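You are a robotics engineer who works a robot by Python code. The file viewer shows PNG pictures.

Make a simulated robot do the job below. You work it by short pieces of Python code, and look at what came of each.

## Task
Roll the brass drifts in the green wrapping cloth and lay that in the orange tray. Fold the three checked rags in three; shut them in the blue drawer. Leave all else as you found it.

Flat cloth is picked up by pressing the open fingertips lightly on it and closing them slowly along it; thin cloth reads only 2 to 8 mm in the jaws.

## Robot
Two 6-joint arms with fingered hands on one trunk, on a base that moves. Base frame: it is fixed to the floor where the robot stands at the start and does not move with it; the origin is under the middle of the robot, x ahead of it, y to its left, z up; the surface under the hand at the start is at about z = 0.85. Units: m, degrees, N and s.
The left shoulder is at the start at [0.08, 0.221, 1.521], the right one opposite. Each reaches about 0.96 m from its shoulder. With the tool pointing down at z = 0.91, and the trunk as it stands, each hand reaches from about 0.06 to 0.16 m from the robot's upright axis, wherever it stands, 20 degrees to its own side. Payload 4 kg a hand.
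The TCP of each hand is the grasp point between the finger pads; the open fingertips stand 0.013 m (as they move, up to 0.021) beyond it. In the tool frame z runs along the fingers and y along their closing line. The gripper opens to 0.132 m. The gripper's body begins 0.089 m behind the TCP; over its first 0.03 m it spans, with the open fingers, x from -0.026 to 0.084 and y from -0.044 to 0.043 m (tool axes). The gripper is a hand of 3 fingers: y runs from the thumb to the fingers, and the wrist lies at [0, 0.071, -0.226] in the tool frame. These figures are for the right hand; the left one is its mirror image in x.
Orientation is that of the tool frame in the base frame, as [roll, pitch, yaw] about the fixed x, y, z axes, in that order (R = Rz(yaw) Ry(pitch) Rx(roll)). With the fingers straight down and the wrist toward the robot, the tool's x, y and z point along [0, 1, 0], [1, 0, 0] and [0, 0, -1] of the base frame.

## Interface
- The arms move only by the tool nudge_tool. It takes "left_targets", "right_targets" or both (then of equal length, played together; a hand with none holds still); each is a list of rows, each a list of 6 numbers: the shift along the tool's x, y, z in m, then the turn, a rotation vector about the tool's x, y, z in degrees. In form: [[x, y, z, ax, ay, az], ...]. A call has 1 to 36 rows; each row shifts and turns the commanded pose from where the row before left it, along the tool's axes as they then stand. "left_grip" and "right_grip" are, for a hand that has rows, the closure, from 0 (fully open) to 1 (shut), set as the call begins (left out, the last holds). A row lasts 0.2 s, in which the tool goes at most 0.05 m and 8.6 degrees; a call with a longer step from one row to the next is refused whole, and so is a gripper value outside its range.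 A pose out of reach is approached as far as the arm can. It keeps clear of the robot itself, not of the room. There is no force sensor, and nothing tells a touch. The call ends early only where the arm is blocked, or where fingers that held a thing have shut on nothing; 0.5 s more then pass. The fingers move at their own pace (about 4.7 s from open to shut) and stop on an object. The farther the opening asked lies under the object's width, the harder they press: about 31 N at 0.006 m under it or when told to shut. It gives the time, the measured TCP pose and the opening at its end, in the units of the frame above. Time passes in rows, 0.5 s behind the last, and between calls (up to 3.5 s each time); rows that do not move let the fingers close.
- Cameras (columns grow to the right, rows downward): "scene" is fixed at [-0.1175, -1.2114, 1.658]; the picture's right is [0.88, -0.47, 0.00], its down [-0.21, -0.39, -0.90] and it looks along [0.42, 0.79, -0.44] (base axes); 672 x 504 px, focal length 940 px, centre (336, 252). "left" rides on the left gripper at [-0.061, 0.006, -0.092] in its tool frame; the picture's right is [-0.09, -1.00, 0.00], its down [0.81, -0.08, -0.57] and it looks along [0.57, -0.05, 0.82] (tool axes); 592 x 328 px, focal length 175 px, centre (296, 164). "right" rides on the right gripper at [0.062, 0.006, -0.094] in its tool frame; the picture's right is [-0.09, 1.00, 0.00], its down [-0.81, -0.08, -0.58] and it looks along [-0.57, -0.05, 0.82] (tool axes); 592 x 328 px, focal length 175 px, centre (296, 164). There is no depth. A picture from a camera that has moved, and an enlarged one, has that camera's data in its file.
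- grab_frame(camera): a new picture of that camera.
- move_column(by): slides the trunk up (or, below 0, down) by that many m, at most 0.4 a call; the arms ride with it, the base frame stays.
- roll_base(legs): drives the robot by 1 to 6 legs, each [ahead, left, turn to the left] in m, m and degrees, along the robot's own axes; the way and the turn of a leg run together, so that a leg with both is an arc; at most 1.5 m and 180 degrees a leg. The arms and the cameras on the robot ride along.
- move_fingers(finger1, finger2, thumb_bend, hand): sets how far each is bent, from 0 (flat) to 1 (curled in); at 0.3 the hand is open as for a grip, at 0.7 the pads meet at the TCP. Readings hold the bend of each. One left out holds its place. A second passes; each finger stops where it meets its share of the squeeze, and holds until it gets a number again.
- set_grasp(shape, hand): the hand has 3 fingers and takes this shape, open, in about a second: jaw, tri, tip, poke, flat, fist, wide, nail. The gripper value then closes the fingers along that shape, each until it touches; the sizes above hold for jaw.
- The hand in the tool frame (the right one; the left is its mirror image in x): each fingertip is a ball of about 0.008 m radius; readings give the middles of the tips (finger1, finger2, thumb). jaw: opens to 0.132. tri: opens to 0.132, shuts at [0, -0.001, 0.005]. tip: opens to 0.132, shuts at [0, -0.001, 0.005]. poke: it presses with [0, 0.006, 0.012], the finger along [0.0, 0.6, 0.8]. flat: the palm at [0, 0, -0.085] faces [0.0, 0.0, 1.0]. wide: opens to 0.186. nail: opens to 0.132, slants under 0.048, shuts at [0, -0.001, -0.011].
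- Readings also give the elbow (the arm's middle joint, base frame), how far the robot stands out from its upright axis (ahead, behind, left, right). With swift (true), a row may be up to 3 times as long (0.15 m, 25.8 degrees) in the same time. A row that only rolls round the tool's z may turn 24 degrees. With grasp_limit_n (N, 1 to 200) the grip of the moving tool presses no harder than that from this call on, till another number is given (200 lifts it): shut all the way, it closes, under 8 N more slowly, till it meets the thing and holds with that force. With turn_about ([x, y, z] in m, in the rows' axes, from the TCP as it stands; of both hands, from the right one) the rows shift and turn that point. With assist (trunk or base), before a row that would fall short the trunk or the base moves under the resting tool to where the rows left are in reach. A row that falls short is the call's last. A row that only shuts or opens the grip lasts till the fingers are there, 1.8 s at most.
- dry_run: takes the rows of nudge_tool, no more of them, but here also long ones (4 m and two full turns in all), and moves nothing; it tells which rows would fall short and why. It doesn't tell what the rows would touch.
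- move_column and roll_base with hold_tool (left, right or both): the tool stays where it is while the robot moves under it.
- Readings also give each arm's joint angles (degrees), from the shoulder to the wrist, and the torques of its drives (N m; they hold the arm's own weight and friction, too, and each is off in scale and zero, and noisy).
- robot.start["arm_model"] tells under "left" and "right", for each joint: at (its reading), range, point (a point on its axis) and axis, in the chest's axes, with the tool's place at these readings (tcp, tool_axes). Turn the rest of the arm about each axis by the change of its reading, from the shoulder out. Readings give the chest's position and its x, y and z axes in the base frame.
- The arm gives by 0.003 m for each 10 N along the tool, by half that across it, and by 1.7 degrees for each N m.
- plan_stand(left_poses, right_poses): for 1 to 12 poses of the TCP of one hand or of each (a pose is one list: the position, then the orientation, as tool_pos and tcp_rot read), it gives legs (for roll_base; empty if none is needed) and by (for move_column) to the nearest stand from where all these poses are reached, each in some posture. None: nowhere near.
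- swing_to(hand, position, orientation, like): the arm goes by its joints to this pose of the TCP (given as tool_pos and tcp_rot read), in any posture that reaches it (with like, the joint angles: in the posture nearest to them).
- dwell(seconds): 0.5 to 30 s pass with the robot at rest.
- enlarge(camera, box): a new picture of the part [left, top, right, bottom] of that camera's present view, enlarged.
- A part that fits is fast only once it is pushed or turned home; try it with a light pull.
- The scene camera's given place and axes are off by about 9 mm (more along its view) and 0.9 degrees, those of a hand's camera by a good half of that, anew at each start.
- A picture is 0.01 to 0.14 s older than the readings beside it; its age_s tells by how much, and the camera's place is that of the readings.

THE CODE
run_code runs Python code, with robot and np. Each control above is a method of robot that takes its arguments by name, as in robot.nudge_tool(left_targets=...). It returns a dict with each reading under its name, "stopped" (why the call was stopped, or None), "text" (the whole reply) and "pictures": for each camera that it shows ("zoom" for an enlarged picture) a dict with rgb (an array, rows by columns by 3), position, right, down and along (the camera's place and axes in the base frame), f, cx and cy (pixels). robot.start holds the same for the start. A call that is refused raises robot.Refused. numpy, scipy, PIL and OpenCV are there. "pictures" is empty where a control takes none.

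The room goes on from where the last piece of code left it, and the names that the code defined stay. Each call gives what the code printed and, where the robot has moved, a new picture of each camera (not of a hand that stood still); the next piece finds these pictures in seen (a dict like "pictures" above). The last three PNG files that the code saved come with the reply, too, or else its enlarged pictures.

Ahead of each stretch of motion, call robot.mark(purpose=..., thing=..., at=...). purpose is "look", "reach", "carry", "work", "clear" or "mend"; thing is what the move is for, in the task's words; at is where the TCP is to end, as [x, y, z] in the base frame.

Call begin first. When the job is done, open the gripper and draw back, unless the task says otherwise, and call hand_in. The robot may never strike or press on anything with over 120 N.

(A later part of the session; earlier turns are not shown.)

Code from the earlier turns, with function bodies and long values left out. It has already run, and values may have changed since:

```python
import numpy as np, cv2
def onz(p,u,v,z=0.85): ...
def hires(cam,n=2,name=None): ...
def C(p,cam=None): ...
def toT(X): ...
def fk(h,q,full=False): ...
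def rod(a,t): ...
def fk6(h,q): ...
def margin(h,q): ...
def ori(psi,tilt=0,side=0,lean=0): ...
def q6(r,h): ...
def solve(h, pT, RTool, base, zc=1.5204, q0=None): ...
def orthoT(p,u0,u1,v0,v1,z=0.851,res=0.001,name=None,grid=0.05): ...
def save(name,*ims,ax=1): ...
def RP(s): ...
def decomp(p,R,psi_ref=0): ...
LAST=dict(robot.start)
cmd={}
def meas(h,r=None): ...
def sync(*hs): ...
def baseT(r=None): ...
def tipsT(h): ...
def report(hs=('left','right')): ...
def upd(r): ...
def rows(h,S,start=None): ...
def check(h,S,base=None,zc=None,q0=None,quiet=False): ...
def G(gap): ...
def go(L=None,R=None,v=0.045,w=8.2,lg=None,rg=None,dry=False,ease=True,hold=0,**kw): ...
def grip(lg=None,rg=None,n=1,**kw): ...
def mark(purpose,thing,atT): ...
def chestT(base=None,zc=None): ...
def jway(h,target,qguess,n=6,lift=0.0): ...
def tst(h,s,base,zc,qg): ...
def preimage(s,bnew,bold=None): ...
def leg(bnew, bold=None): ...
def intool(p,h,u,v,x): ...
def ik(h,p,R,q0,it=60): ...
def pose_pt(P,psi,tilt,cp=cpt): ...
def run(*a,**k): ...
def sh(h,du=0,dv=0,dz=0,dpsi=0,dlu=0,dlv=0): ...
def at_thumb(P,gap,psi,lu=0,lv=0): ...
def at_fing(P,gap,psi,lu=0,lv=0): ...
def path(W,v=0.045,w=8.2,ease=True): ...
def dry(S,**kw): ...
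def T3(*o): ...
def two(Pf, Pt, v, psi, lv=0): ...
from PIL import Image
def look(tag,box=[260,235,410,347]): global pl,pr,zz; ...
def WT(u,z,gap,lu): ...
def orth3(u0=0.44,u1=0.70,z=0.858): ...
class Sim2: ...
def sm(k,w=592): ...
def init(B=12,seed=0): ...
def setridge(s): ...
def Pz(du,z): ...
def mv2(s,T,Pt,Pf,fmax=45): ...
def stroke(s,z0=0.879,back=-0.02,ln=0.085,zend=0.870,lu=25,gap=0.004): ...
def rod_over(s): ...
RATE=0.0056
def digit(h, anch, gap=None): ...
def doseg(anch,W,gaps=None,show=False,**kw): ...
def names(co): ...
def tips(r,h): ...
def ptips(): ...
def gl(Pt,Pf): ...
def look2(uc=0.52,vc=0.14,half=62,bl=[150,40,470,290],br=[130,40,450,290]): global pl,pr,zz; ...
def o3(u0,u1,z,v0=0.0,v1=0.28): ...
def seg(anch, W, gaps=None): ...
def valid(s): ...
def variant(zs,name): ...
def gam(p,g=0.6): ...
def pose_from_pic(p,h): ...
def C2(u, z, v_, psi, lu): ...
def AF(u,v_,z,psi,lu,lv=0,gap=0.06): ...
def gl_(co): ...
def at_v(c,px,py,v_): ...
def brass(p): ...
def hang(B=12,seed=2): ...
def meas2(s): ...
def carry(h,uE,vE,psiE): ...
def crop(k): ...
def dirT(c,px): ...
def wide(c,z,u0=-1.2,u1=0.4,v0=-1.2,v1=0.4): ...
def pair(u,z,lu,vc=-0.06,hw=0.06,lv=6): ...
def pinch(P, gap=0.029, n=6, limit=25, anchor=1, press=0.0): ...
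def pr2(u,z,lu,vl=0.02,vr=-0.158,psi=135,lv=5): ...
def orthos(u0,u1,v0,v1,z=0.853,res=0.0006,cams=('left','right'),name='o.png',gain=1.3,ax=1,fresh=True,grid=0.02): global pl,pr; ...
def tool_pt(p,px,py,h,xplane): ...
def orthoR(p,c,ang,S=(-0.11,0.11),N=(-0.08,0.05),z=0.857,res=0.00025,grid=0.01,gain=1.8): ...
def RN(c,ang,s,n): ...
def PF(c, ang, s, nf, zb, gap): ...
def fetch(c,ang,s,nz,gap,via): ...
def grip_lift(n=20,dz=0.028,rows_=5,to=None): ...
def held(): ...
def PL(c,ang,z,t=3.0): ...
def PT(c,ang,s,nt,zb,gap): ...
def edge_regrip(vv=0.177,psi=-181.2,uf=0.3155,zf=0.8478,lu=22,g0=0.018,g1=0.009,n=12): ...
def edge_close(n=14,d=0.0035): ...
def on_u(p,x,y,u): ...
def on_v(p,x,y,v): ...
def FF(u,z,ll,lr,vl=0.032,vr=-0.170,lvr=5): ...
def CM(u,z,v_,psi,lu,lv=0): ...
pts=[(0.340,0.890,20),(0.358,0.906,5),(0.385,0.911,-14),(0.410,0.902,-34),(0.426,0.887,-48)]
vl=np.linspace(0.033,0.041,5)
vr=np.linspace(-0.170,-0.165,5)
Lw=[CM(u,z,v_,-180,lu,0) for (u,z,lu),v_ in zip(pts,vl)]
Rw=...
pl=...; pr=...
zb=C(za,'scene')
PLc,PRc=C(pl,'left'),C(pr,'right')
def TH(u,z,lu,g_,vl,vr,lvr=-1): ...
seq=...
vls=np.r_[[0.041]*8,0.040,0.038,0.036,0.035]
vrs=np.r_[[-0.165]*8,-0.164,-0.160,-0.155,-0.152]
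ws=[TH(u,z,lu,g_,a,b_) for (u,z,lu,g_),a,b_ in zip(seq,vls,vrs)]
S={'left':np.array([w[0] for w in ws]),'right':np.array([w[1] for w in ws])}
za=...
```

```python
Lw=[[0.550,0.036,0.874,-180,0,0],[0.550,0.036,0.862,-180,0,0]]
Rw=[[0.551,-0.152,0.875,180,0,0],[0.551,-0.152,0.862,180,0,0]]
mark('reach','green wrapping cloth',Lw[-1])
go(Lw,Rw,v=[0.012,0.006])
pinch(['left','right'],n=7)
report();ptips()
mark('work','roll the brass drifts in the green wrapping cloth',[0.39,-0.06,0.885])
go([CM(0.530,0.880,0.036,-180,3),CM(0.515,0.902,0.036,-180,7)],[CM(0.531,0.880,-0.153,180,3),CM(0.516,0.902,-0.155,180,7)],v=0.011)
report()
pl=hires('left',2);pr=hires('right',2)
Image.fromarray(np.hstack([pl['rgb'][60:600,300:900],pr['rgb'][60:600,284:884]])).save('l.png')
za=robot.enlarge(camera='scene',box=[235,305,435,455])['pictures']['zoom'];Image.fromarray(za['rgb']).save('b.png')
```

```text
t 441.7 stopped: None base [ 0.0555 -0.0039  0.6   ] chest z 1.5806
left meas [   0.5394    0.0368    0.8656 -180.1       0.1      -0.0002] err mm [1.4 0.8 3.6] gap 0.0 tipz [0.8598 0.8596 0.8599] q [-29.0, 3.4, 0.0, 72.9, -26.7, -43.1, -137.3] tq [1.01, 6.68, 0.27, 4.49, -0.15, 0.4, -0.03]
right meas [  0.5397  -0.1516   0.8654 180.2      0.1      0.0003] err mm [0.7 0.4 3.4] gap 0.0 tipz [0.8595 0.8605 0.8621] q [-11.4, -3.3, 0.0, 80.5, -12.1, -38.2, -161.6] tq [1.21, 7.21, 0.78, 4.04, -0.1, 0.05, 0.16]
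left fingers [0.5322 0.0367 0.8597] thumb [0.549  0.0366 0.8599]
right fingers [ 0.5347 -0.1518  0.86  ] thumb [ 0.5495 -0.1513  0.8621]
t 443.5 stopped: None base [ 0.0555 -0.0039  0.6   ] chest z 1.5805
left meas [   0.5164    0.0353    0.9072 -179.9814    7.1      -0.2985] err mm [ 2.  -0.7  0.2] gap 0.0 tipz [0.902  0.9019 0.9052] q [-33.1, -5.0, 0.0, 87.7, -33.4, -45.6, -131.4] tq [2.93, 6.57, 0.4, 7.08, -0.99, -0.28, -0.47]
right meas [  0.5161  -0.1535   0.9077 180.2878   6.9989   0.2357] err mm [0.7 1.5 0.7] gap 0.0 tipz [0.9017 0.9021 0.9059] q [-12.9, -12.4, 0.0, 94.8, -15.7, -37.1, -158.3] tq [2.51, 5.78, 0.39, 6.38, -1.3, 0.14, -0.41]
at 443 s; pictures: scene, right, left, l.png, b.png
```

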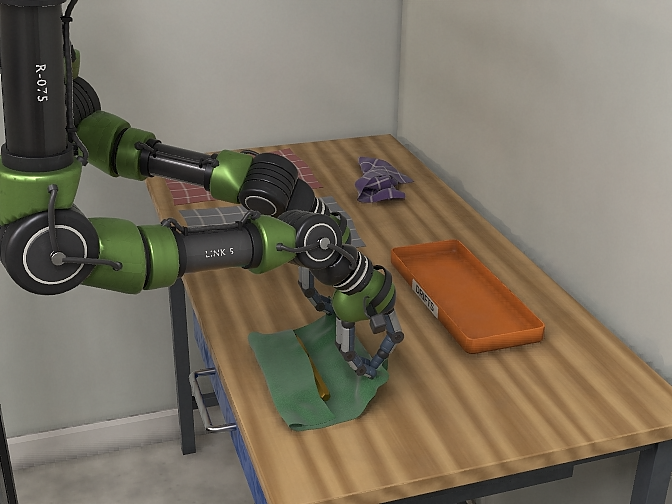

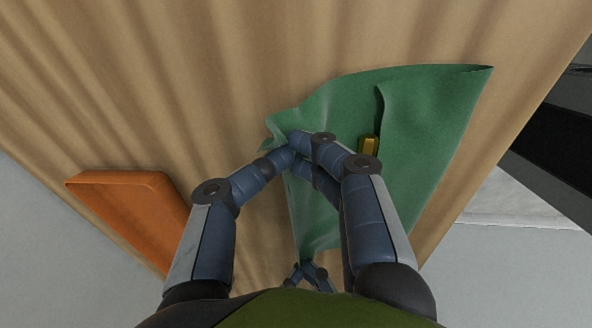

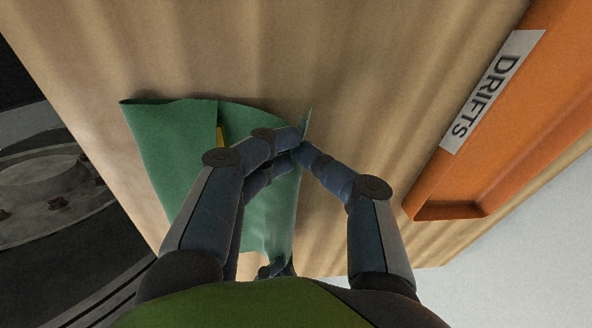

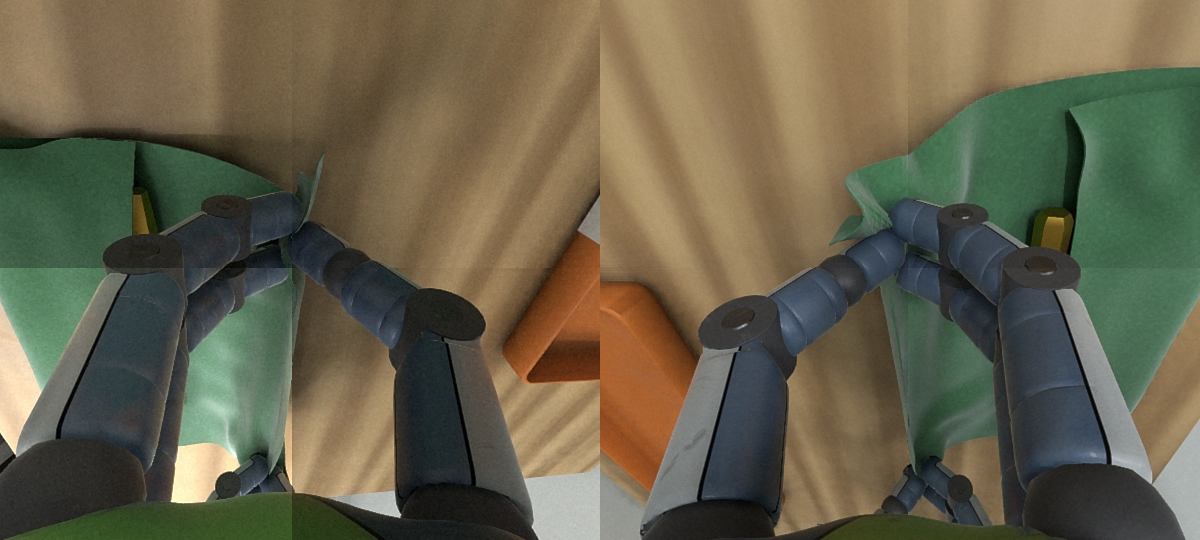

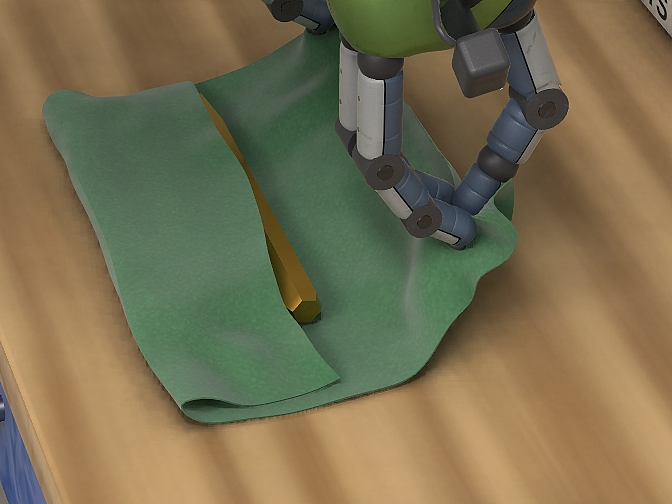

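```python
pts=[(0.488,0.923,12),(0.455,0.930,18),(0.420,0.919,25),(0.395,0.896,31)]
Lw=[CM(u,z,v_,-180,lu) for (u,z,lu),v_ in zip(pts,[0.034,0.034,0.035,0.035])]
Rw=[CM(u,z,v_,180,lu) for (u,z,lu),v_ in zip(pts,[-0.151,-0.150,-0.149,-0.149])]
S=path({'left':Lw,'right':Rw},0.015,6)
def lk(box=[215,305,415,455]):
    global pl,pr,za
    pl=hires('left',2);pr=hires('right',2)
    Image.fromarray(np.hstack([pl['rgb'][60:600,300:900],pr['rgb'][60:600,284:884]])).save('l.png')
    za=robot.enlarge(camera='scene',box=box)['pictures']['zoom'];Image.fromarray(za['rgb']).save('b.png')
if dry(S):
    run(S);report();lk()
```

```text
left n 11 margins [41, 44, 48, 48, 47, 47, 45, 44, 44, 42, 39] qend [-68. -22.  91. -79. -62. -76.] max dq [5. 3. 3. 6. 3. 7.] elbow/wrist max u,v [0.13 0.32 0.41 0.04]
right n 11 margins [16, 19, 23, 29, 37, 37, 35, 33, 32, 32, 32] qend [-44. -34.  97. -91. -42. -71.] max dq [ 5.  3.  3. 12.  5. 14.] elbow/wrist max u,v [ 0.09 -0.24  0.41 -0.15]
every row is in reach
t 446.2 stopped: None base [ 0.0555 -0.0039  0.6   ] chest z 1.5805
left meas [   0.3928    0.0351    0.9005 -180.2447   30.8987   -0.342 ] err mm [0.4 0.1 0.2] gap 0.0 tipz [0.8943 0.8941 0.9019] q [-65.7, -21.5, 0.0, 90.1, -79.6, -60.6, -75.4] tq [1.64, -1.52, 0.28, 6.49, -0.56, -0.59, -0.25]
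right meas [  0.3914  -0.1485   0.9013 180.1168  30.999    0.3783] err mm [-1.   0.5  1. ] gap 0.0 tipz [0.8942 0.8948 0.9026] q [-41.5, -34.2, 0.0, 96.9, -93.1, -39.0, -69.6] tq [0.77, -4.3, -0.96, 5.52, -0.61, -0.77, -0.05]
at 446 s; pictures: scene, right, left, l.png, b.png
```

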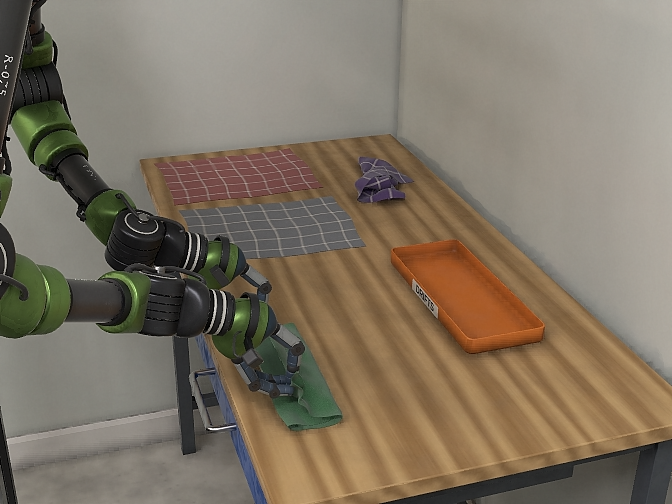

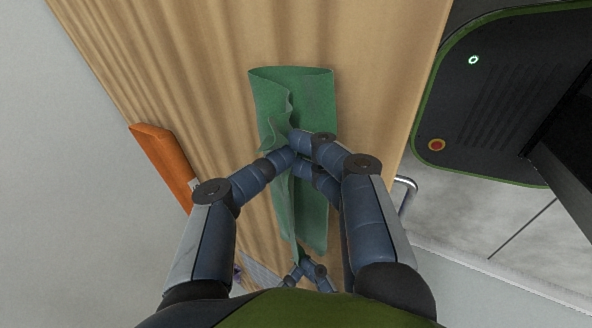

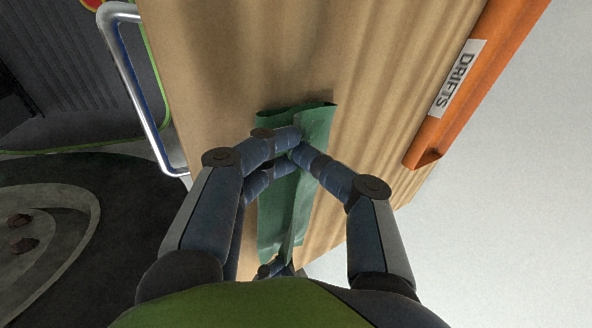

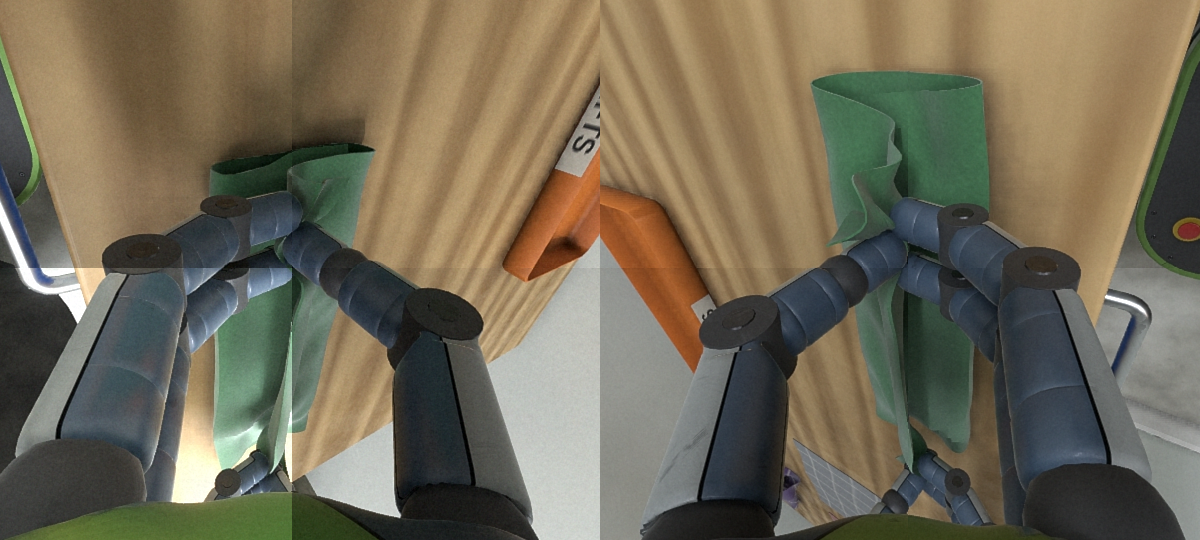

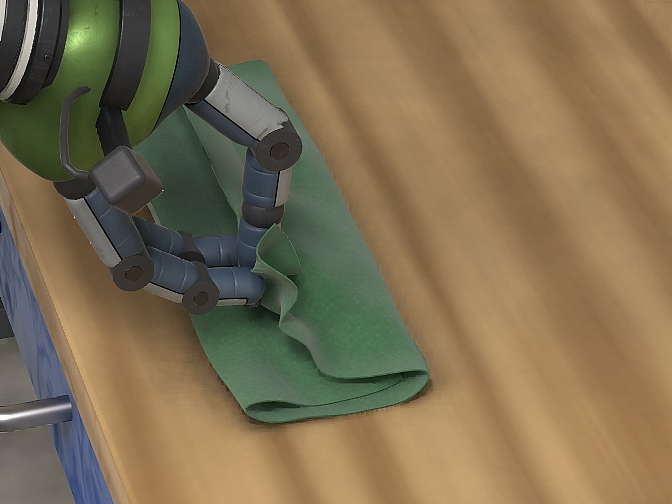

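```python
zb=C(za,'scene')
for p in [(428,378),(385,305),(330,195),(266,65),(245,410),(205,345)]: print(p,toT(onz(zb,*p,0.859)).round(3))
pts=[(0.378,0.884,33),(0.364,0.873,34)]
go([CM(u,z,0.036,-180,lu) for u,z,lu in pts],[CM(u,z,-0.149,180,lu) for u,z,lu in pts],v=0.008)
report();lk()
zb=C(za,'scene')
```

```text
(428, 378) [ 0.458 -0.198  0.859]
(385, 305) [ 0.457 -0.143  0.859]
(330, 195) [ 0.459 -0.054  0.859]
(266, 65) [0.463 0.065 0.859]
(245, 410) [ 0.379 -0.196  0.859]
(205, 345) [ 0.375 -0.148  0.859]
t 448.0 stopped: None base [ 0.0555 -0.0039  0.6   ] chest z 1.5805
left meas [   0.3619    0.0365    0.8772 -180.161    33.9003    0.1169] err mm [0.7 0.5 0.1] gap 0.0 tipz [0.871  0.8707 0.879 ] q [-76.4, -20.7, 0.0, 83.2, -81.6, -70.5, -66.2] tq [1.36, -2.61, 0.16, 5.31, -0.29, -0.99, -0.4]
right meas [  0.3605  -0.1482   0.8782 179.9385  34.2001   0.1757] err mm [-0.7  0.8  1.1] gap 0.0 tipz [0.8711 0.8716 0.8798] q [-60.7, -34.0, 0.0, 89.9, -92.5, -57.5, -59.1] tq [2.49, -6.23, -0.65, 4.37, -0.28, -1.04, -0.21]
at 448 s; pictures: scene, right, left, l.png, b.png
```

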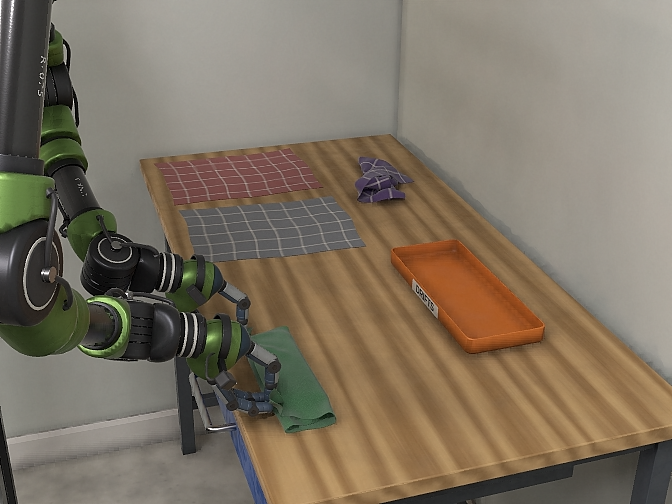

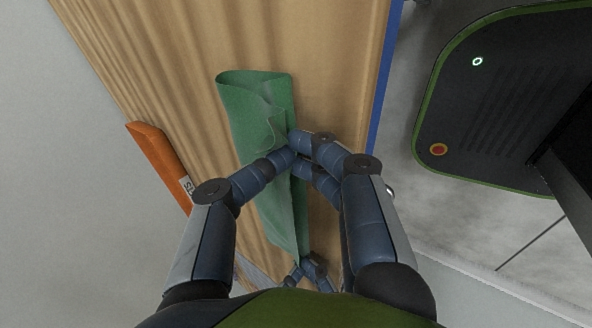

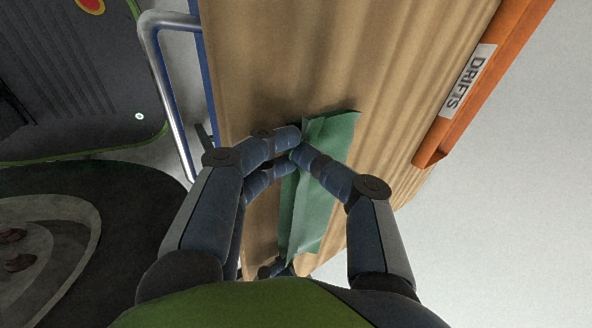

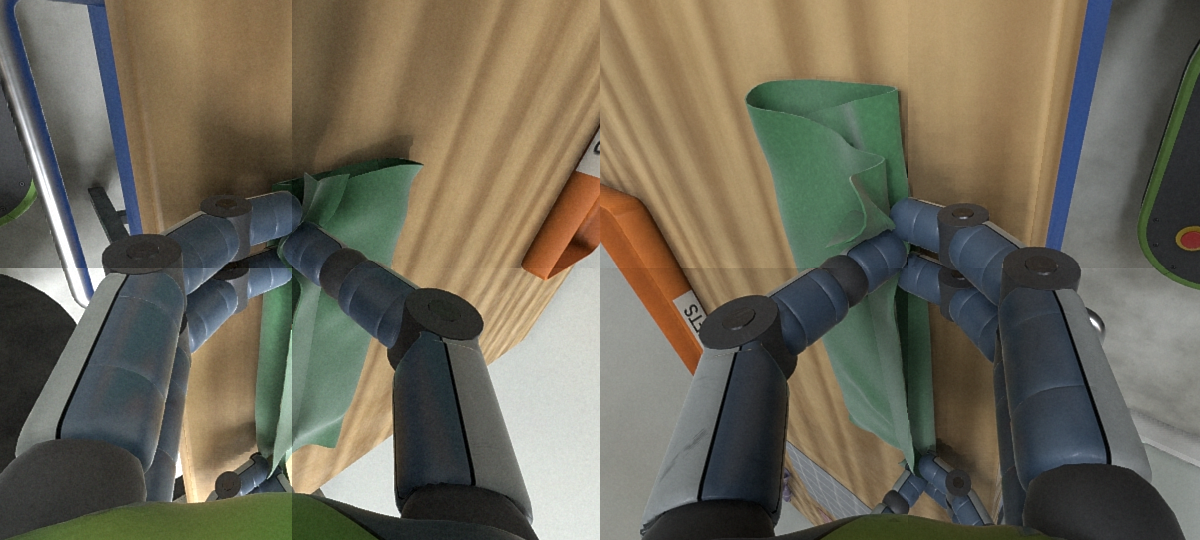

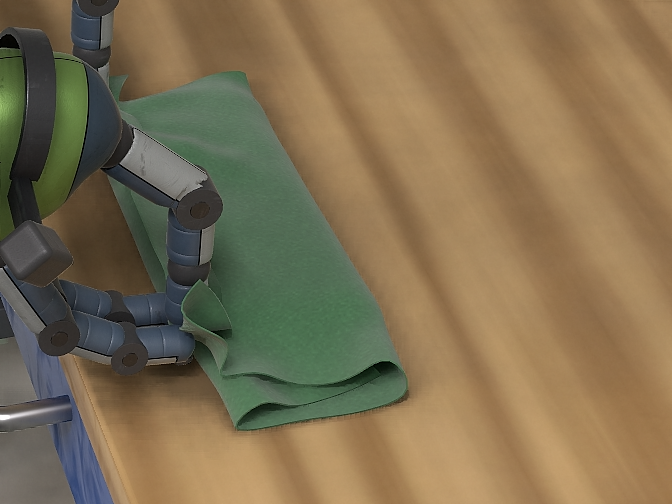

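```python
pts=[(0.353,0.868,34),(0.345,0.8655,34)]
go([CM(u,z,0.036,-180,lu) for u,z,lu in pts],[CM(u,z,-0.149,180,lu) for u,z,lu in pts],v=0.006)
ptips()
# open with the fingers drawing back, then rise
seq=[(0.340,0.863,34,0.0056),(0.336,0.8625,33,0.0112),(0.331,0.8625,32,0.0168),(0.326,0.864,30,0.0224),(0.323,0.871,27,0.028),(0.324,0.885,24,0.034),(0.333,0.898,20,0.039),(0.350,0.904,17,0.045),(0.368,0.903,14,0.050),(0.380,0.898,12,0.056),(0.384,0.895,11,0.062)]
f=np.clip((np.arange(11)-4)/6,0,1)
S={'left':np.array([AF(u,0.036-0.032*k,z,-180,lu,-6*k,g_) for (u,z,lu,g_),k in zip(seq,f)]),'right':np.array([AF(u,-0.149+0.032*k,z,180,lu,6*k,g_) for (u,z,lu,g_),k in zip(seq,f)])}
if dry(S):
    mark('clear','green wrapping cloth',S['left'][-1])
    run(S,lg=G(0.085),rg=G(0.085));report();ptips();lk()
    orthos(0.30,0.48,-0.23,0.10,z=0.864,res=0.0005,fresh=False)
```

```text
left fingers [0.3415 0.0367 0.8632] thumb [0.3501 0.036  0.8714]
right fingers [ 0.3415 -0.1477  0.8636] thumb [ 0.3484 -0.1479  0.8721]
left n 11 margins [24, 24, 24, 25, 28, 32, 39, 43, 45, 48, 49] qend [ -48.  -17.   98.  -45.  -48. -109.] max dq [7. 3. 5. 6. 6. 8.] elbow/wrist max u,v [0.12 0.34 0.31 0.04]
right n 11 margins [31, 31, 31, 30, 29, 28, 28, 31, 35, 38, 39] qend [ -25.  -27.  104.  -31.  -32. -132.] max dq [11.  4.  5. 13.  9. 15.] elbow/wrist max u,v [ 0.09 -0.28  0.31 -0.14]
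every row is in reach
t 452.7 stopped: None base [ 0.0556 -0.004   0.6   ] chest z 1.5805
left meas [   0.4209    0.0059    0.9066 -179.8314   10.9783   -5.904 ] err mm [-0.5  1.  -0.7] gap 0.0865 tipz [0.89   0.8929 0.913 ] q [-47.8, -16.3, 0.0, 96.4, -45.3, -47.5, -108.4] tq [0.45, 3.04, 0.23, 8.02, -0.42, 0.31, 0.02]
right meas [  0.4213  -0.118    0.9077 180.2411  10.9376   5.8818] err mm [-0.1 -0.1  0.4] gap 0.0845 tipz [0.8917 0.8944 0.9135] q [-24.4, -26.4, 0.0, 103.6, -29.9, -31.1, -134.0] tq [0.01, -0.39, -0.65, 6.93, -0.15, 0.47, 0.0]
left fingers [0.3723 0.0053 0.8915] thumb [0.4725 0.0054 0.913 ]
right fingers [ 0.3731 -0.1169  0.893 ] thumb [ 0.4718 -0.1187  0.9135]
at 453 s; pictures: scene, right, left, l.png, b.png, o.png
```

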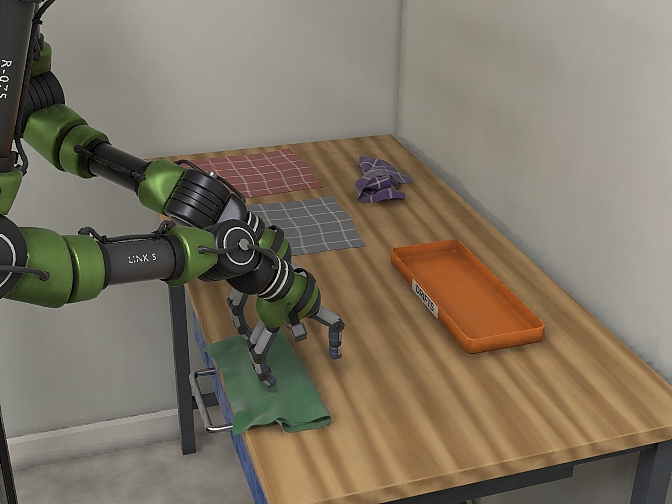

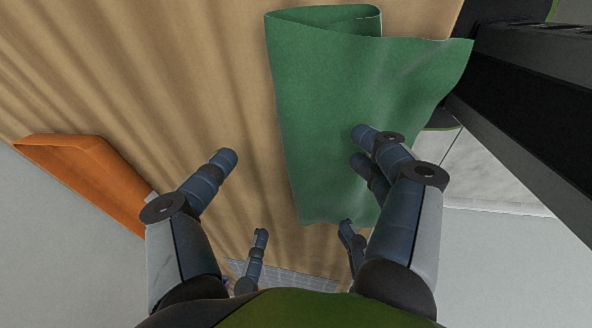

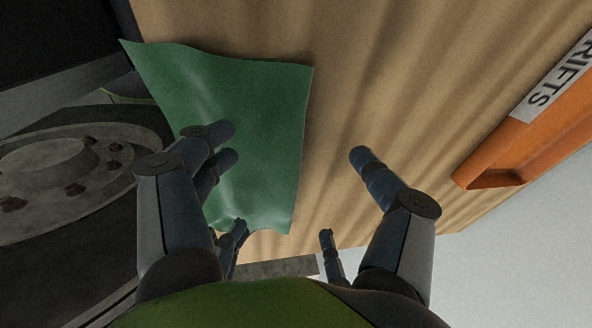

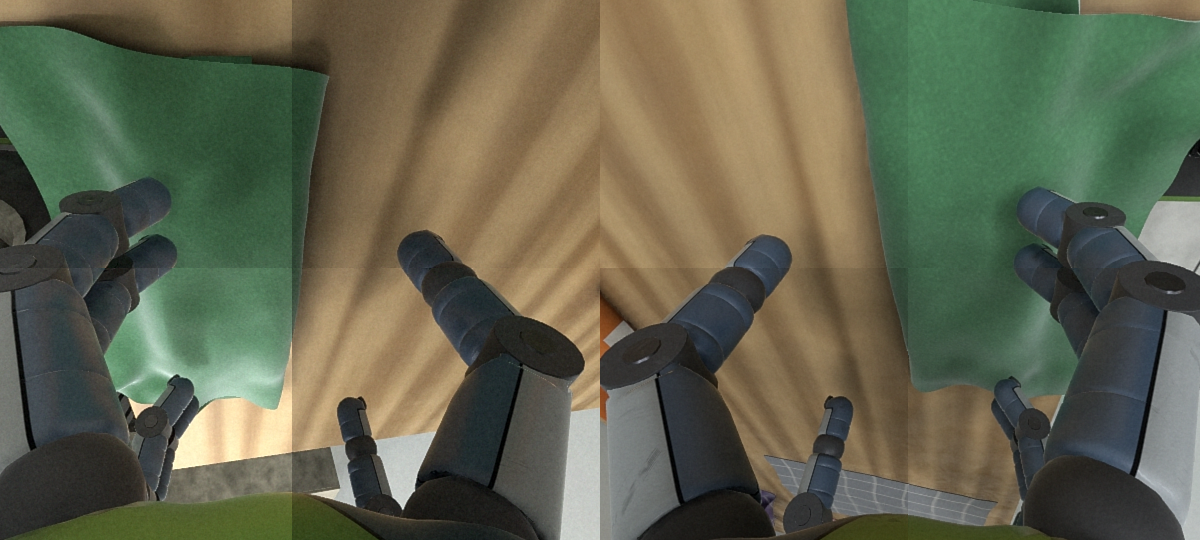

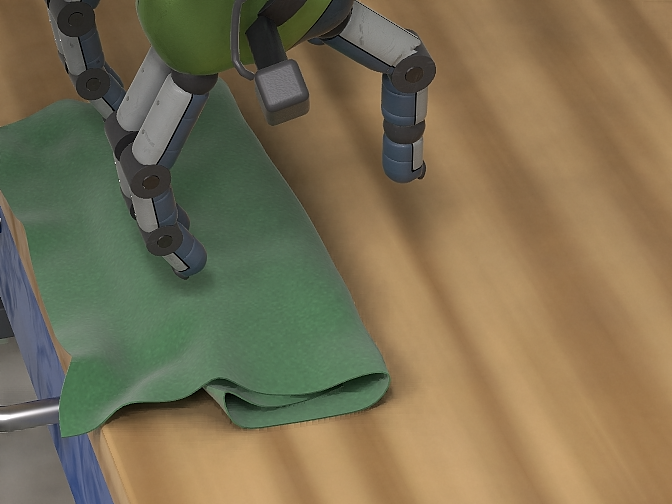

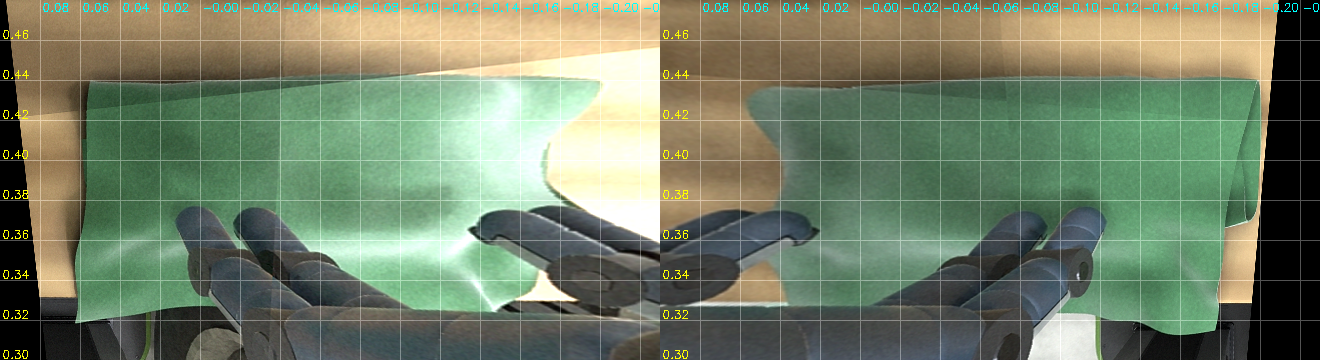

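```python
VL,VR=0.004,-0.117
def FT(pf,pt):
    # both hands from the (u,z) of the fingers and of the thumb; also the opening
    d=np.array(pt)-np.array(pf);L_=np.linalg.norm(d);lu=np.degrees(np.arctan2(d[1],d[0]))-np.degrees(0.001/L_);g_=L_-0.017
    return AF(pf[0],VL,pf[1],-180,lu,-6,g_),AF(pf[0],VR,pf[1],180,lu,6,g_),g_
ws=[FT((0.356,0.884),(0.4575,0.890)),FT((0.352,0.872),(0.454,0.872)),FT((0.352,0.8635),(0.454,0.8605))]
print(ws[-1])
S=path({'left':[w[0] for w in ws],'right':[w[1] for w in ws]},[0.015,0.011,0.006],5)
if dry(S):
    mark('reach','green wrapping cloth with the drifts',ws[-1][0])
    run(S);ptips()
    run({h:np.array([cmd[h]]*5) for h in cmd},lg=G(0.062),rg=G(0.062),grasp_limit_n=8)
    report();ptips();lk()
```

```text
(array([   0.4027,    0.0044,    0.8665, -180.    ,   -2.2462,   -6.    ]), array([  0.4027,  -0.1174,   0.8665, 180.    ,  -2.2462,   6.    ]), np.float64(0.08504410811016973))
left n 6 margins [49, 50, 51, 51, 50, 50] qend [ -43.  -13.   90.  -28.  -49. -122.] max dq [1. 1. 2. 6. 1. 5.] elbow/wrist max u,v [0.1  0.27 0.34 0.03]
right n 6 margins [36, 30, 27, 26, 25, 24] qend [ -22.  -22.   97.  -14.  -39. -148.] max dq [1. 1. 2. 7. 3. 6.] elbow/wrist max u,v [ 0.05 -0.26  0.34 -0.14]
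every row is in reach
left fingers [0.352  0.0054 0.8626] thumb [0.4545 0.0042 0.8606]
right fingers [ 0.3522 -0.1167  0.8635] thumb [ 0.453  -0.1177  0.8612]
t 456.3 stopped: None base [ 0.0556 -0.004   0.6   ] chest z 1.5806
left meas [   0.4024    0.0055    0.8672 -179.9237   -2.3836   -5.9049] err mm [-0.2  1.1  0.7] gap 0.0662 tipz [0.8625 0.8656 0.862 ] q [-42.9, -12.1, 0.0, 89.6, -28.3, -48.5, -121.8] tq [0.63, 3.22, 0.02, 6.37, -0.04, 0.37, -0.03]
right meas [  0.4028  -0.117    0.8683 179.9206  -2.2833   6.0048] err mm [0.1 0.5 1.8] gap 0.0677 tipz [0.864  0.8662 0.8624] q [-21.0, -21.3, 0.0, 96.8, -13.8, -39.1, -148.5] tq [0.93, 1.25, -0.74, 5.72, 0.22, 0.12, -0.03]
left fingers [0.3597 0.005  0.8641] thumb [0.4444 0.0059 0.862 ]
right fingers [ 0.3606 -0.1168  0.8651] thumb [ 0.4456 -0.1159  0.8624]
at 456 s; pictures: scene, right, left, l.png, b.png
```

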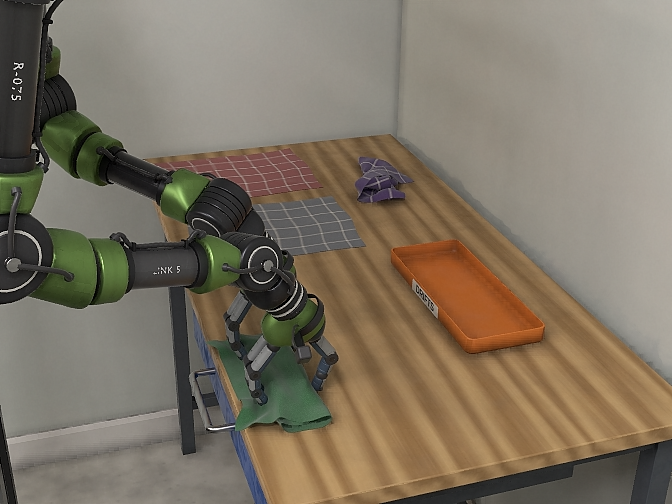

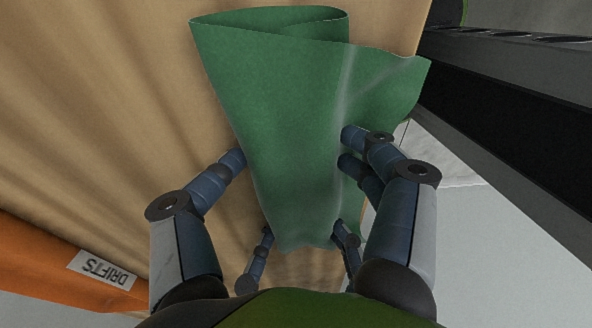

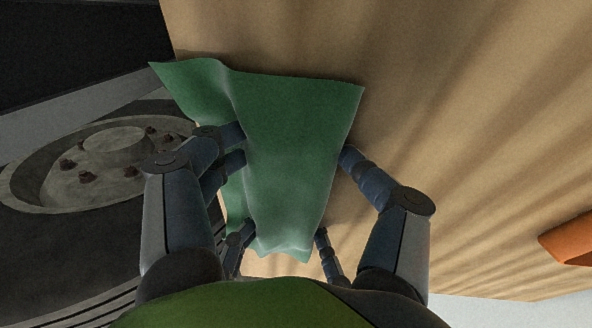

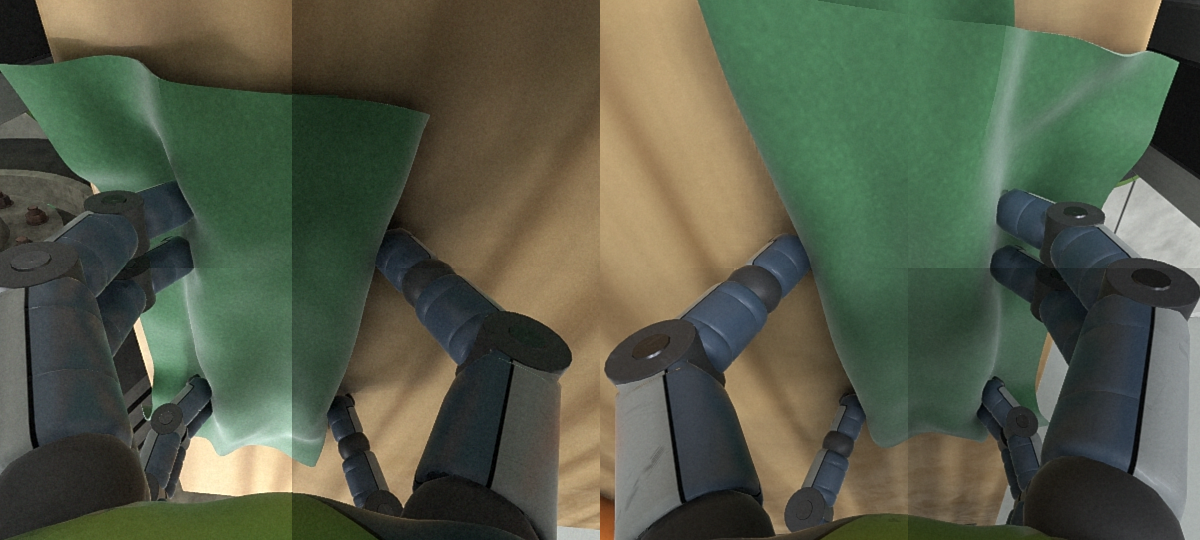

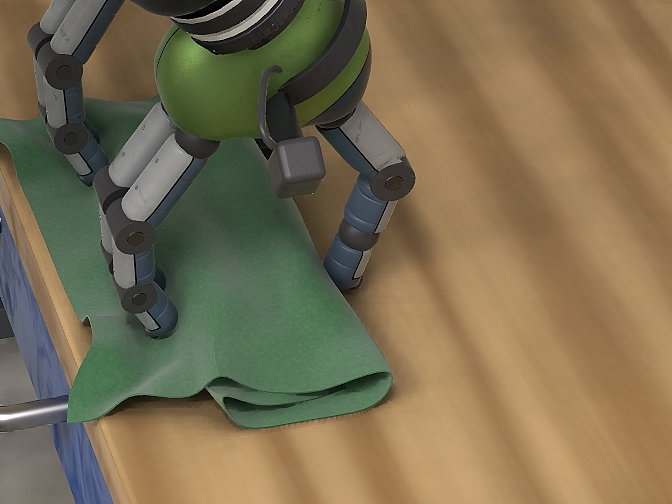

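```python
mark('carry','green wrapping cloth with the drifts',sh('left',du=-0.043))
go([sh('left',du=-0.004,dz=-0.0015),sh('left',du=-0.043,dz=-0.002)],[sh('right',du=-0.004,dz=-0.002),sh('right',du=-0.043,dz=-0.0028)],v=0.006)
report();ptips();lk([185,315,365,455])
orthos(0.28,0.46,-0.23,0.10,z=0.860,res=0.0005,fresh=False,grid=0.01)
```

```text
t 458.7 stopped: None base [ 0.0555 -0.0039  0.6   ] chest z 1.5805
left meas [   0.3608    0.0052    0.8661 -179.9064   -2.0833   -5.8047] err mm [1.1 0.8 1.6] gap 0.0661 tipz [0.8614 0.8642 0.8602] q [-49.5, -16.4, 0.0, 92.9, -32.2, -50.8, -113.7] tq [0.01, 0.79, 0.14, 5.16, 0.41, 0.04, -0.02]
right meas [  0.3614  -0.1169   0.8663 179.9048  -1.9827   6.0045] err mm [1.7 0.5 2.6] gap 0.0678 tipz [0.8618 0.864  0.8603] q [-25.9, -26.7, 0.0, 99.8, -19.3, -37.8, -139.8] tq [0.28, -4.47, -0.21, 2.84, 0.54, -0.42, -0.05]
left fingers [0.3198 0.0048 0.8628] thumb [0.402  0.005  0.8602]
right fingers [ 0.3193 -0.1168  0.8629] thumb [ 0.4062 -0.1168  0.8603]
at 459 s; pictures: scene, right, left, l.png, b.png, o.png
```

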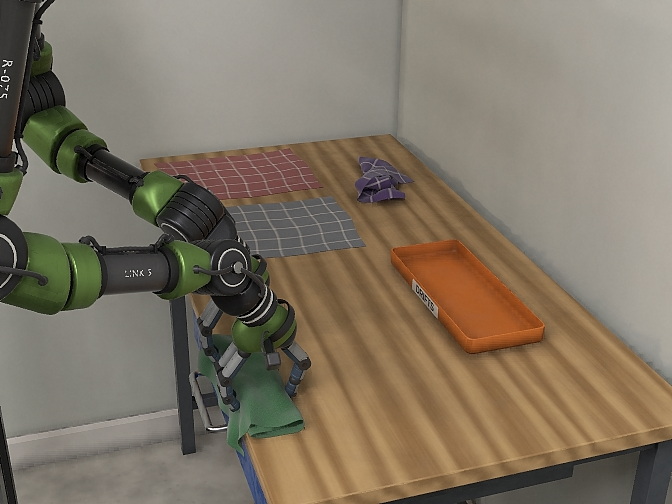

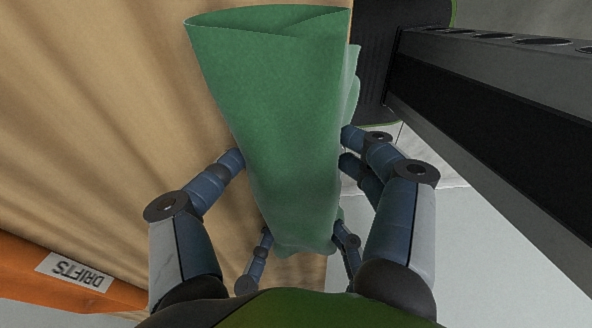

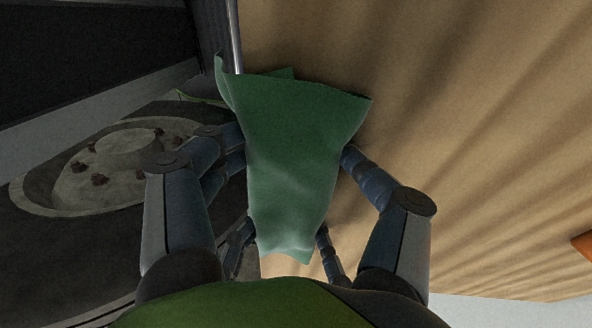

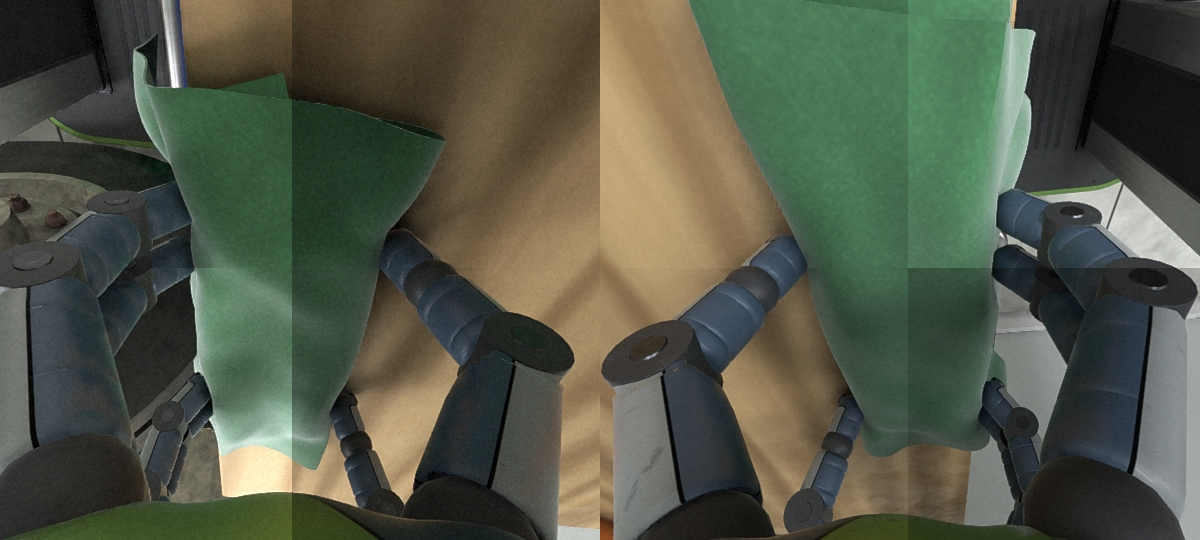

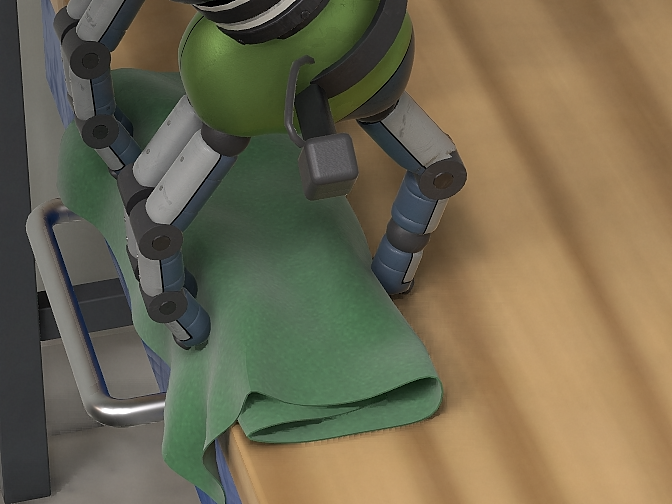

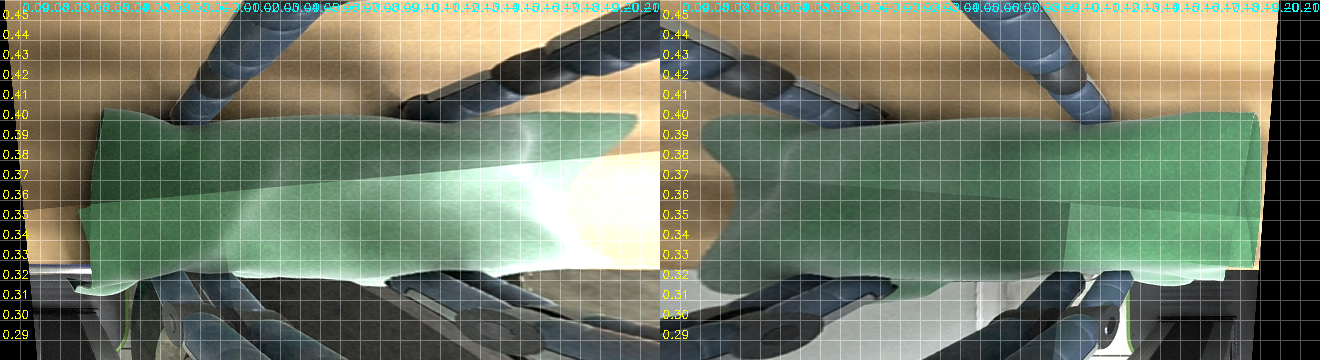

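```python
def runFT(seq,g_end,limit=20,chk=True):
    ws=[FT(pf,pt) for pf,pt in seq]
    S={'left':np.array([w[0] for w in ws]),'right':np.array([w[1] for w in ws])}
    print('gaps',np.round([w[2] for w in ws],4),'lean',S['left'][:,4].round())
    if dry(S):
        run(S,lg=G(g_end),rg=G(g_end),grasp_limit_n=limit);report();ptips()
seq=[((0.3155,0.8625),(0.4045,0.8600)),((0.3125,0.859),(0.4055,0.8600)),((0.3120,0.852),(0.4055,0.8600)),((0.3125,0.845),(0.4050,0.8598)),((0.3135,0.839),(0.4045,0.8596)),((0.3140,0.836),(0.4040,0.8595))]
mark('reach','green wrapping cloth with the drifts (fingers under it)',[0.33,-0.056,0.855])
runFT(seq,0.076)
lk([185,315,365,455])
```

```text
gaps [0.072  0.076  0.0768 0.0767 0.0763 0.076 ] lean [-2.  0.  4.  8. 12. 14.]
left n 6 margins [49, 48, 47, 46, 45, 44] qend [-63. -20.  89. -60. -52. -83.] max dq [3. 1. 2. 8. 1. 8.] elbow/wrist max u,v [0.09 0.3  0.3  0.03]
right n 6 margins [33, 38, 37, 35, 35, 35] qend [-40. -31.  95. -64. -32. -90.] max dq [ 4.  1.  2. 12.  3. 14.] elbow/wrist max u,v [ 0.02 -0.29  0.3  -0.14]
every row is in reach
t 461.9 stopped: None base [ 0.0555 -0.0039  0.6   ] chest z 1.5805
left meas [   0.3575    0.0067    0.8511 -180.1573   14.0313   -6.0994] err mm [ 0.   1.6 -0.8] gap 0.0758 tipz [0.834  0.8366 0.8589] q [-61.8, -19.1, 0.0, 87.3, -60.9, -50.4, -82.6] tq [1.31, 2.45, 0.18, 6.81, -0.55, 0.16, 0.02]
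right meas [  0.3548  -0.1187   0.8533 180.0341  14.2418   6.1721] err mm [-2.7 -0.6  1.4] gap 0.0672 tipz [0.8366 0.8395 0.8587] q [-39.0, -31.4, 0.0, 94.7, -64.7, -30.4, -89.7] tq [0.46, -0.34, -0.09, 6.67, -0.89, 0.02, 0.04]
left fingers [0.3141 0.0055 0.8353] thumb [0.4043 0.0066 0.8589]
right fingers [ 0.3145 -0.1177  0.8381] thumb [ 0.3953 -0.118   0.8587]
at 462 s; pictures: scene, right, left, l.png, b.png
```

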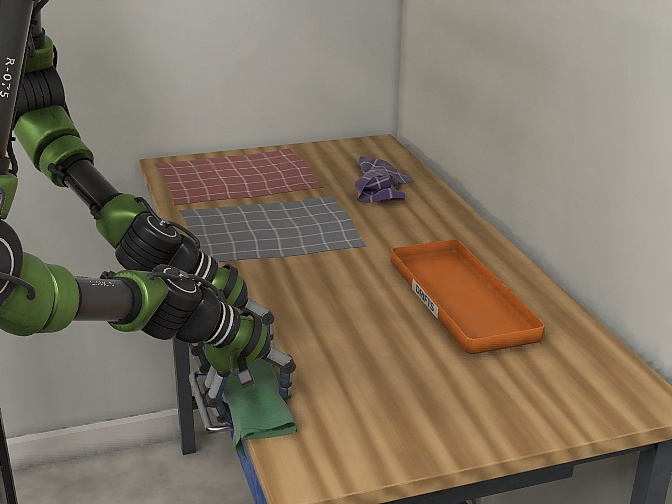

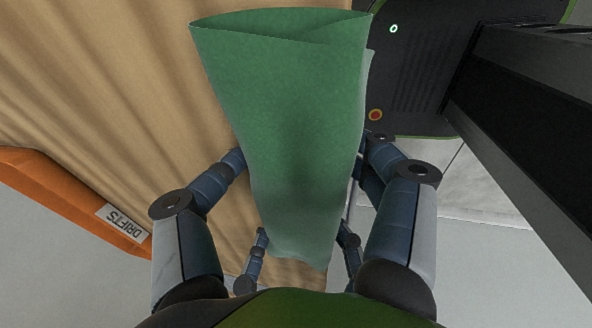

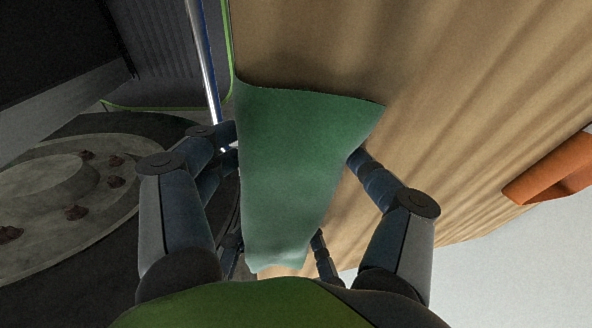

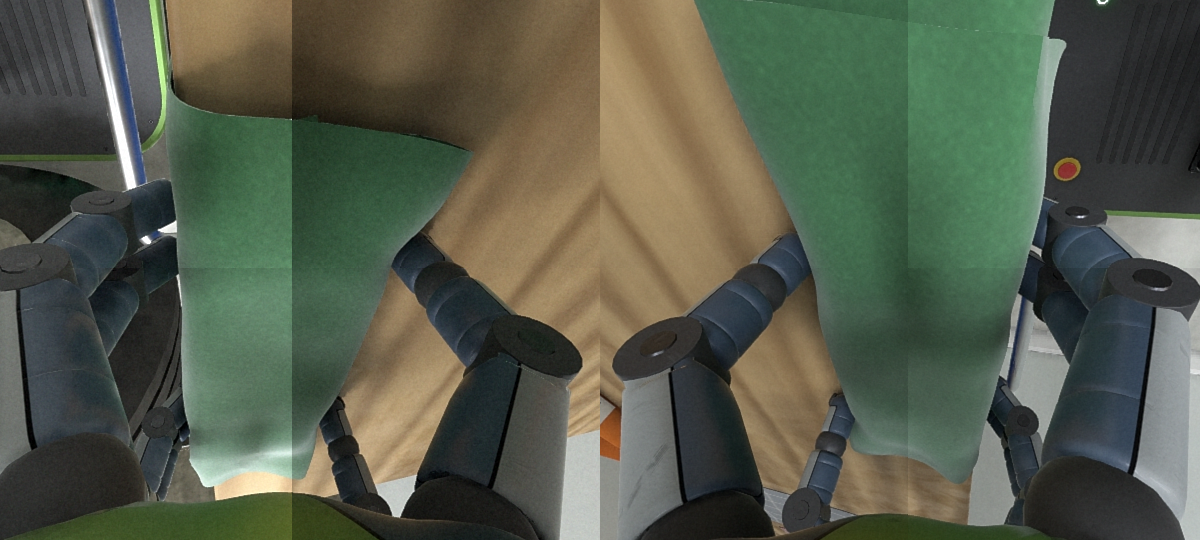

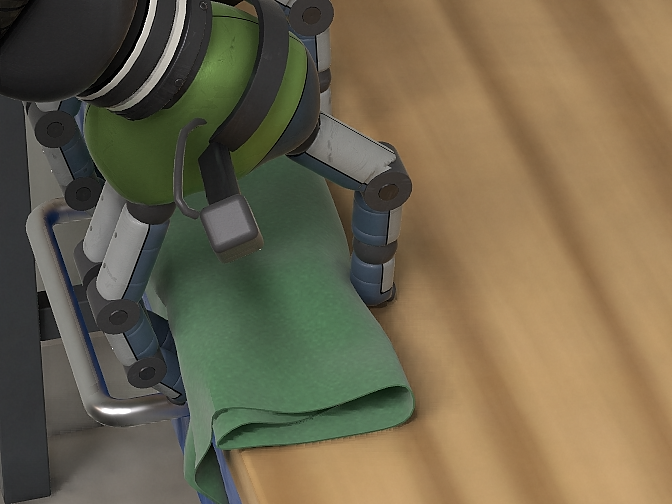

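```python
print(LAST['left_bend'],LAST['right_bend'],LAST['right_fingertips'])
def FG(h,g_,zf,uf=0.3140,zt=0.8595):
    s_=g_+0.017;lu=np.degrees(np.arcsin(np.clip((zt-0.001-zf)/s_,-1,1)))
    return AF(uf,VL if h=='left' else VR,zf,-180 if h=='left' else 180,lu,-6 if h=='left' else 6,g_)
def zf_of(g_): return float(np.interp(g_,[0.006,0.015,0.03,0.04,0.055,0.076],[0.8475,0.8415,0.833,0.831,0.832,0.836]))
def closeto(g1,limit=20,extra=1):
    g0={h:LAST[h+'_finger_gap'] for h in cmd};n=int(np.ceil((max(g0.values())-g1)/RATE))+extra
    S={h:np.array([FG(h,g_,zf_of(g_)) for g_ in [max(g1,g0[h]-RATE*k) for k in range(1,n+1)]]) for h in cmd}
    print('lean',S['left'][:,4].round(),S['right'][:,4].round())
    if dry(S):
        run(S,lg=G(g1),rg=G(g1),grasp_limit_n=limit);report();ptips()
mark('work','green wrapping cloth with the drifts (gather it into the hands)',[0.33,-0.056,0.85])
closeto(0.055)
lk([185,315,365,455])
```

```text
[0.47, 0.47, 0.47] [0.48, 0.49, 0.51] [[0.0118, 0.0427, 0.0051], [-0.0118, 0.0428, 0.0047], [-0.0007, -0.0406, 0.0048]]
lean [16. 18. 20. 22. 22.] [19. 21. 22. 22. 22.]
left n 5 margins [41, 39, 36, 34, 34] qend [-73. -20.  85. -70. -60. -69.] max dq [3. 0. 1. 3. 2. 4.] elbow/wrist max u,v [0.11 0.31 0.23 0.03]
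right n 5 margins [33, 33, 33, 33, 33] qend [-55. -33.  92. -80. -44. -67.] max dq [5. 0. 1. 4. 5. 6.] elbow/wrist max u,v [ 0.04 -0.35  0.21 -0.14]
every row is in reach
t 463.7 stopped: None base [ 0.0555 -0.004   0.6   ] chest z 1.5806
left meas [   0.3426    0.0061    0.8518 -180.0717   21.9158   -5.972 ] err mm [-2.6  0.9  2.1] gap 0.044 tipz [0.8337 0.8367 0.859 ] q [-72.0, -19.6, 0.0, 84.1, -71.2, -59.4, -68.8] tq [3.03, 2.61, 0.29, 5.67, -0.91, -0.3, -0.05]
right meas [  0.3414  -0.119    0.8519 180.1736  21.5037   6.1069] err mm [-3.8 -0.8  2.2] gap 0.0438 tipz [0.835  0.8368 0.8601] q [-52.5, -32.9, 0.0, 91.4, -81.4, -41.8, -66.6] tq [1.9, -0.74, -0.93, 6.62, -1.07, -0.47, 0.08]
left fingers [0.3146 0.0051 0.8352] thumb [0.3675 0.0066 0.859 ]
right fingers [ 0.3146 -0.118   0.8359] thumb [ 0.3686 -0.1194  0.8601]
at 464 s; pictures: scene, right, left, l.png, b.png
```

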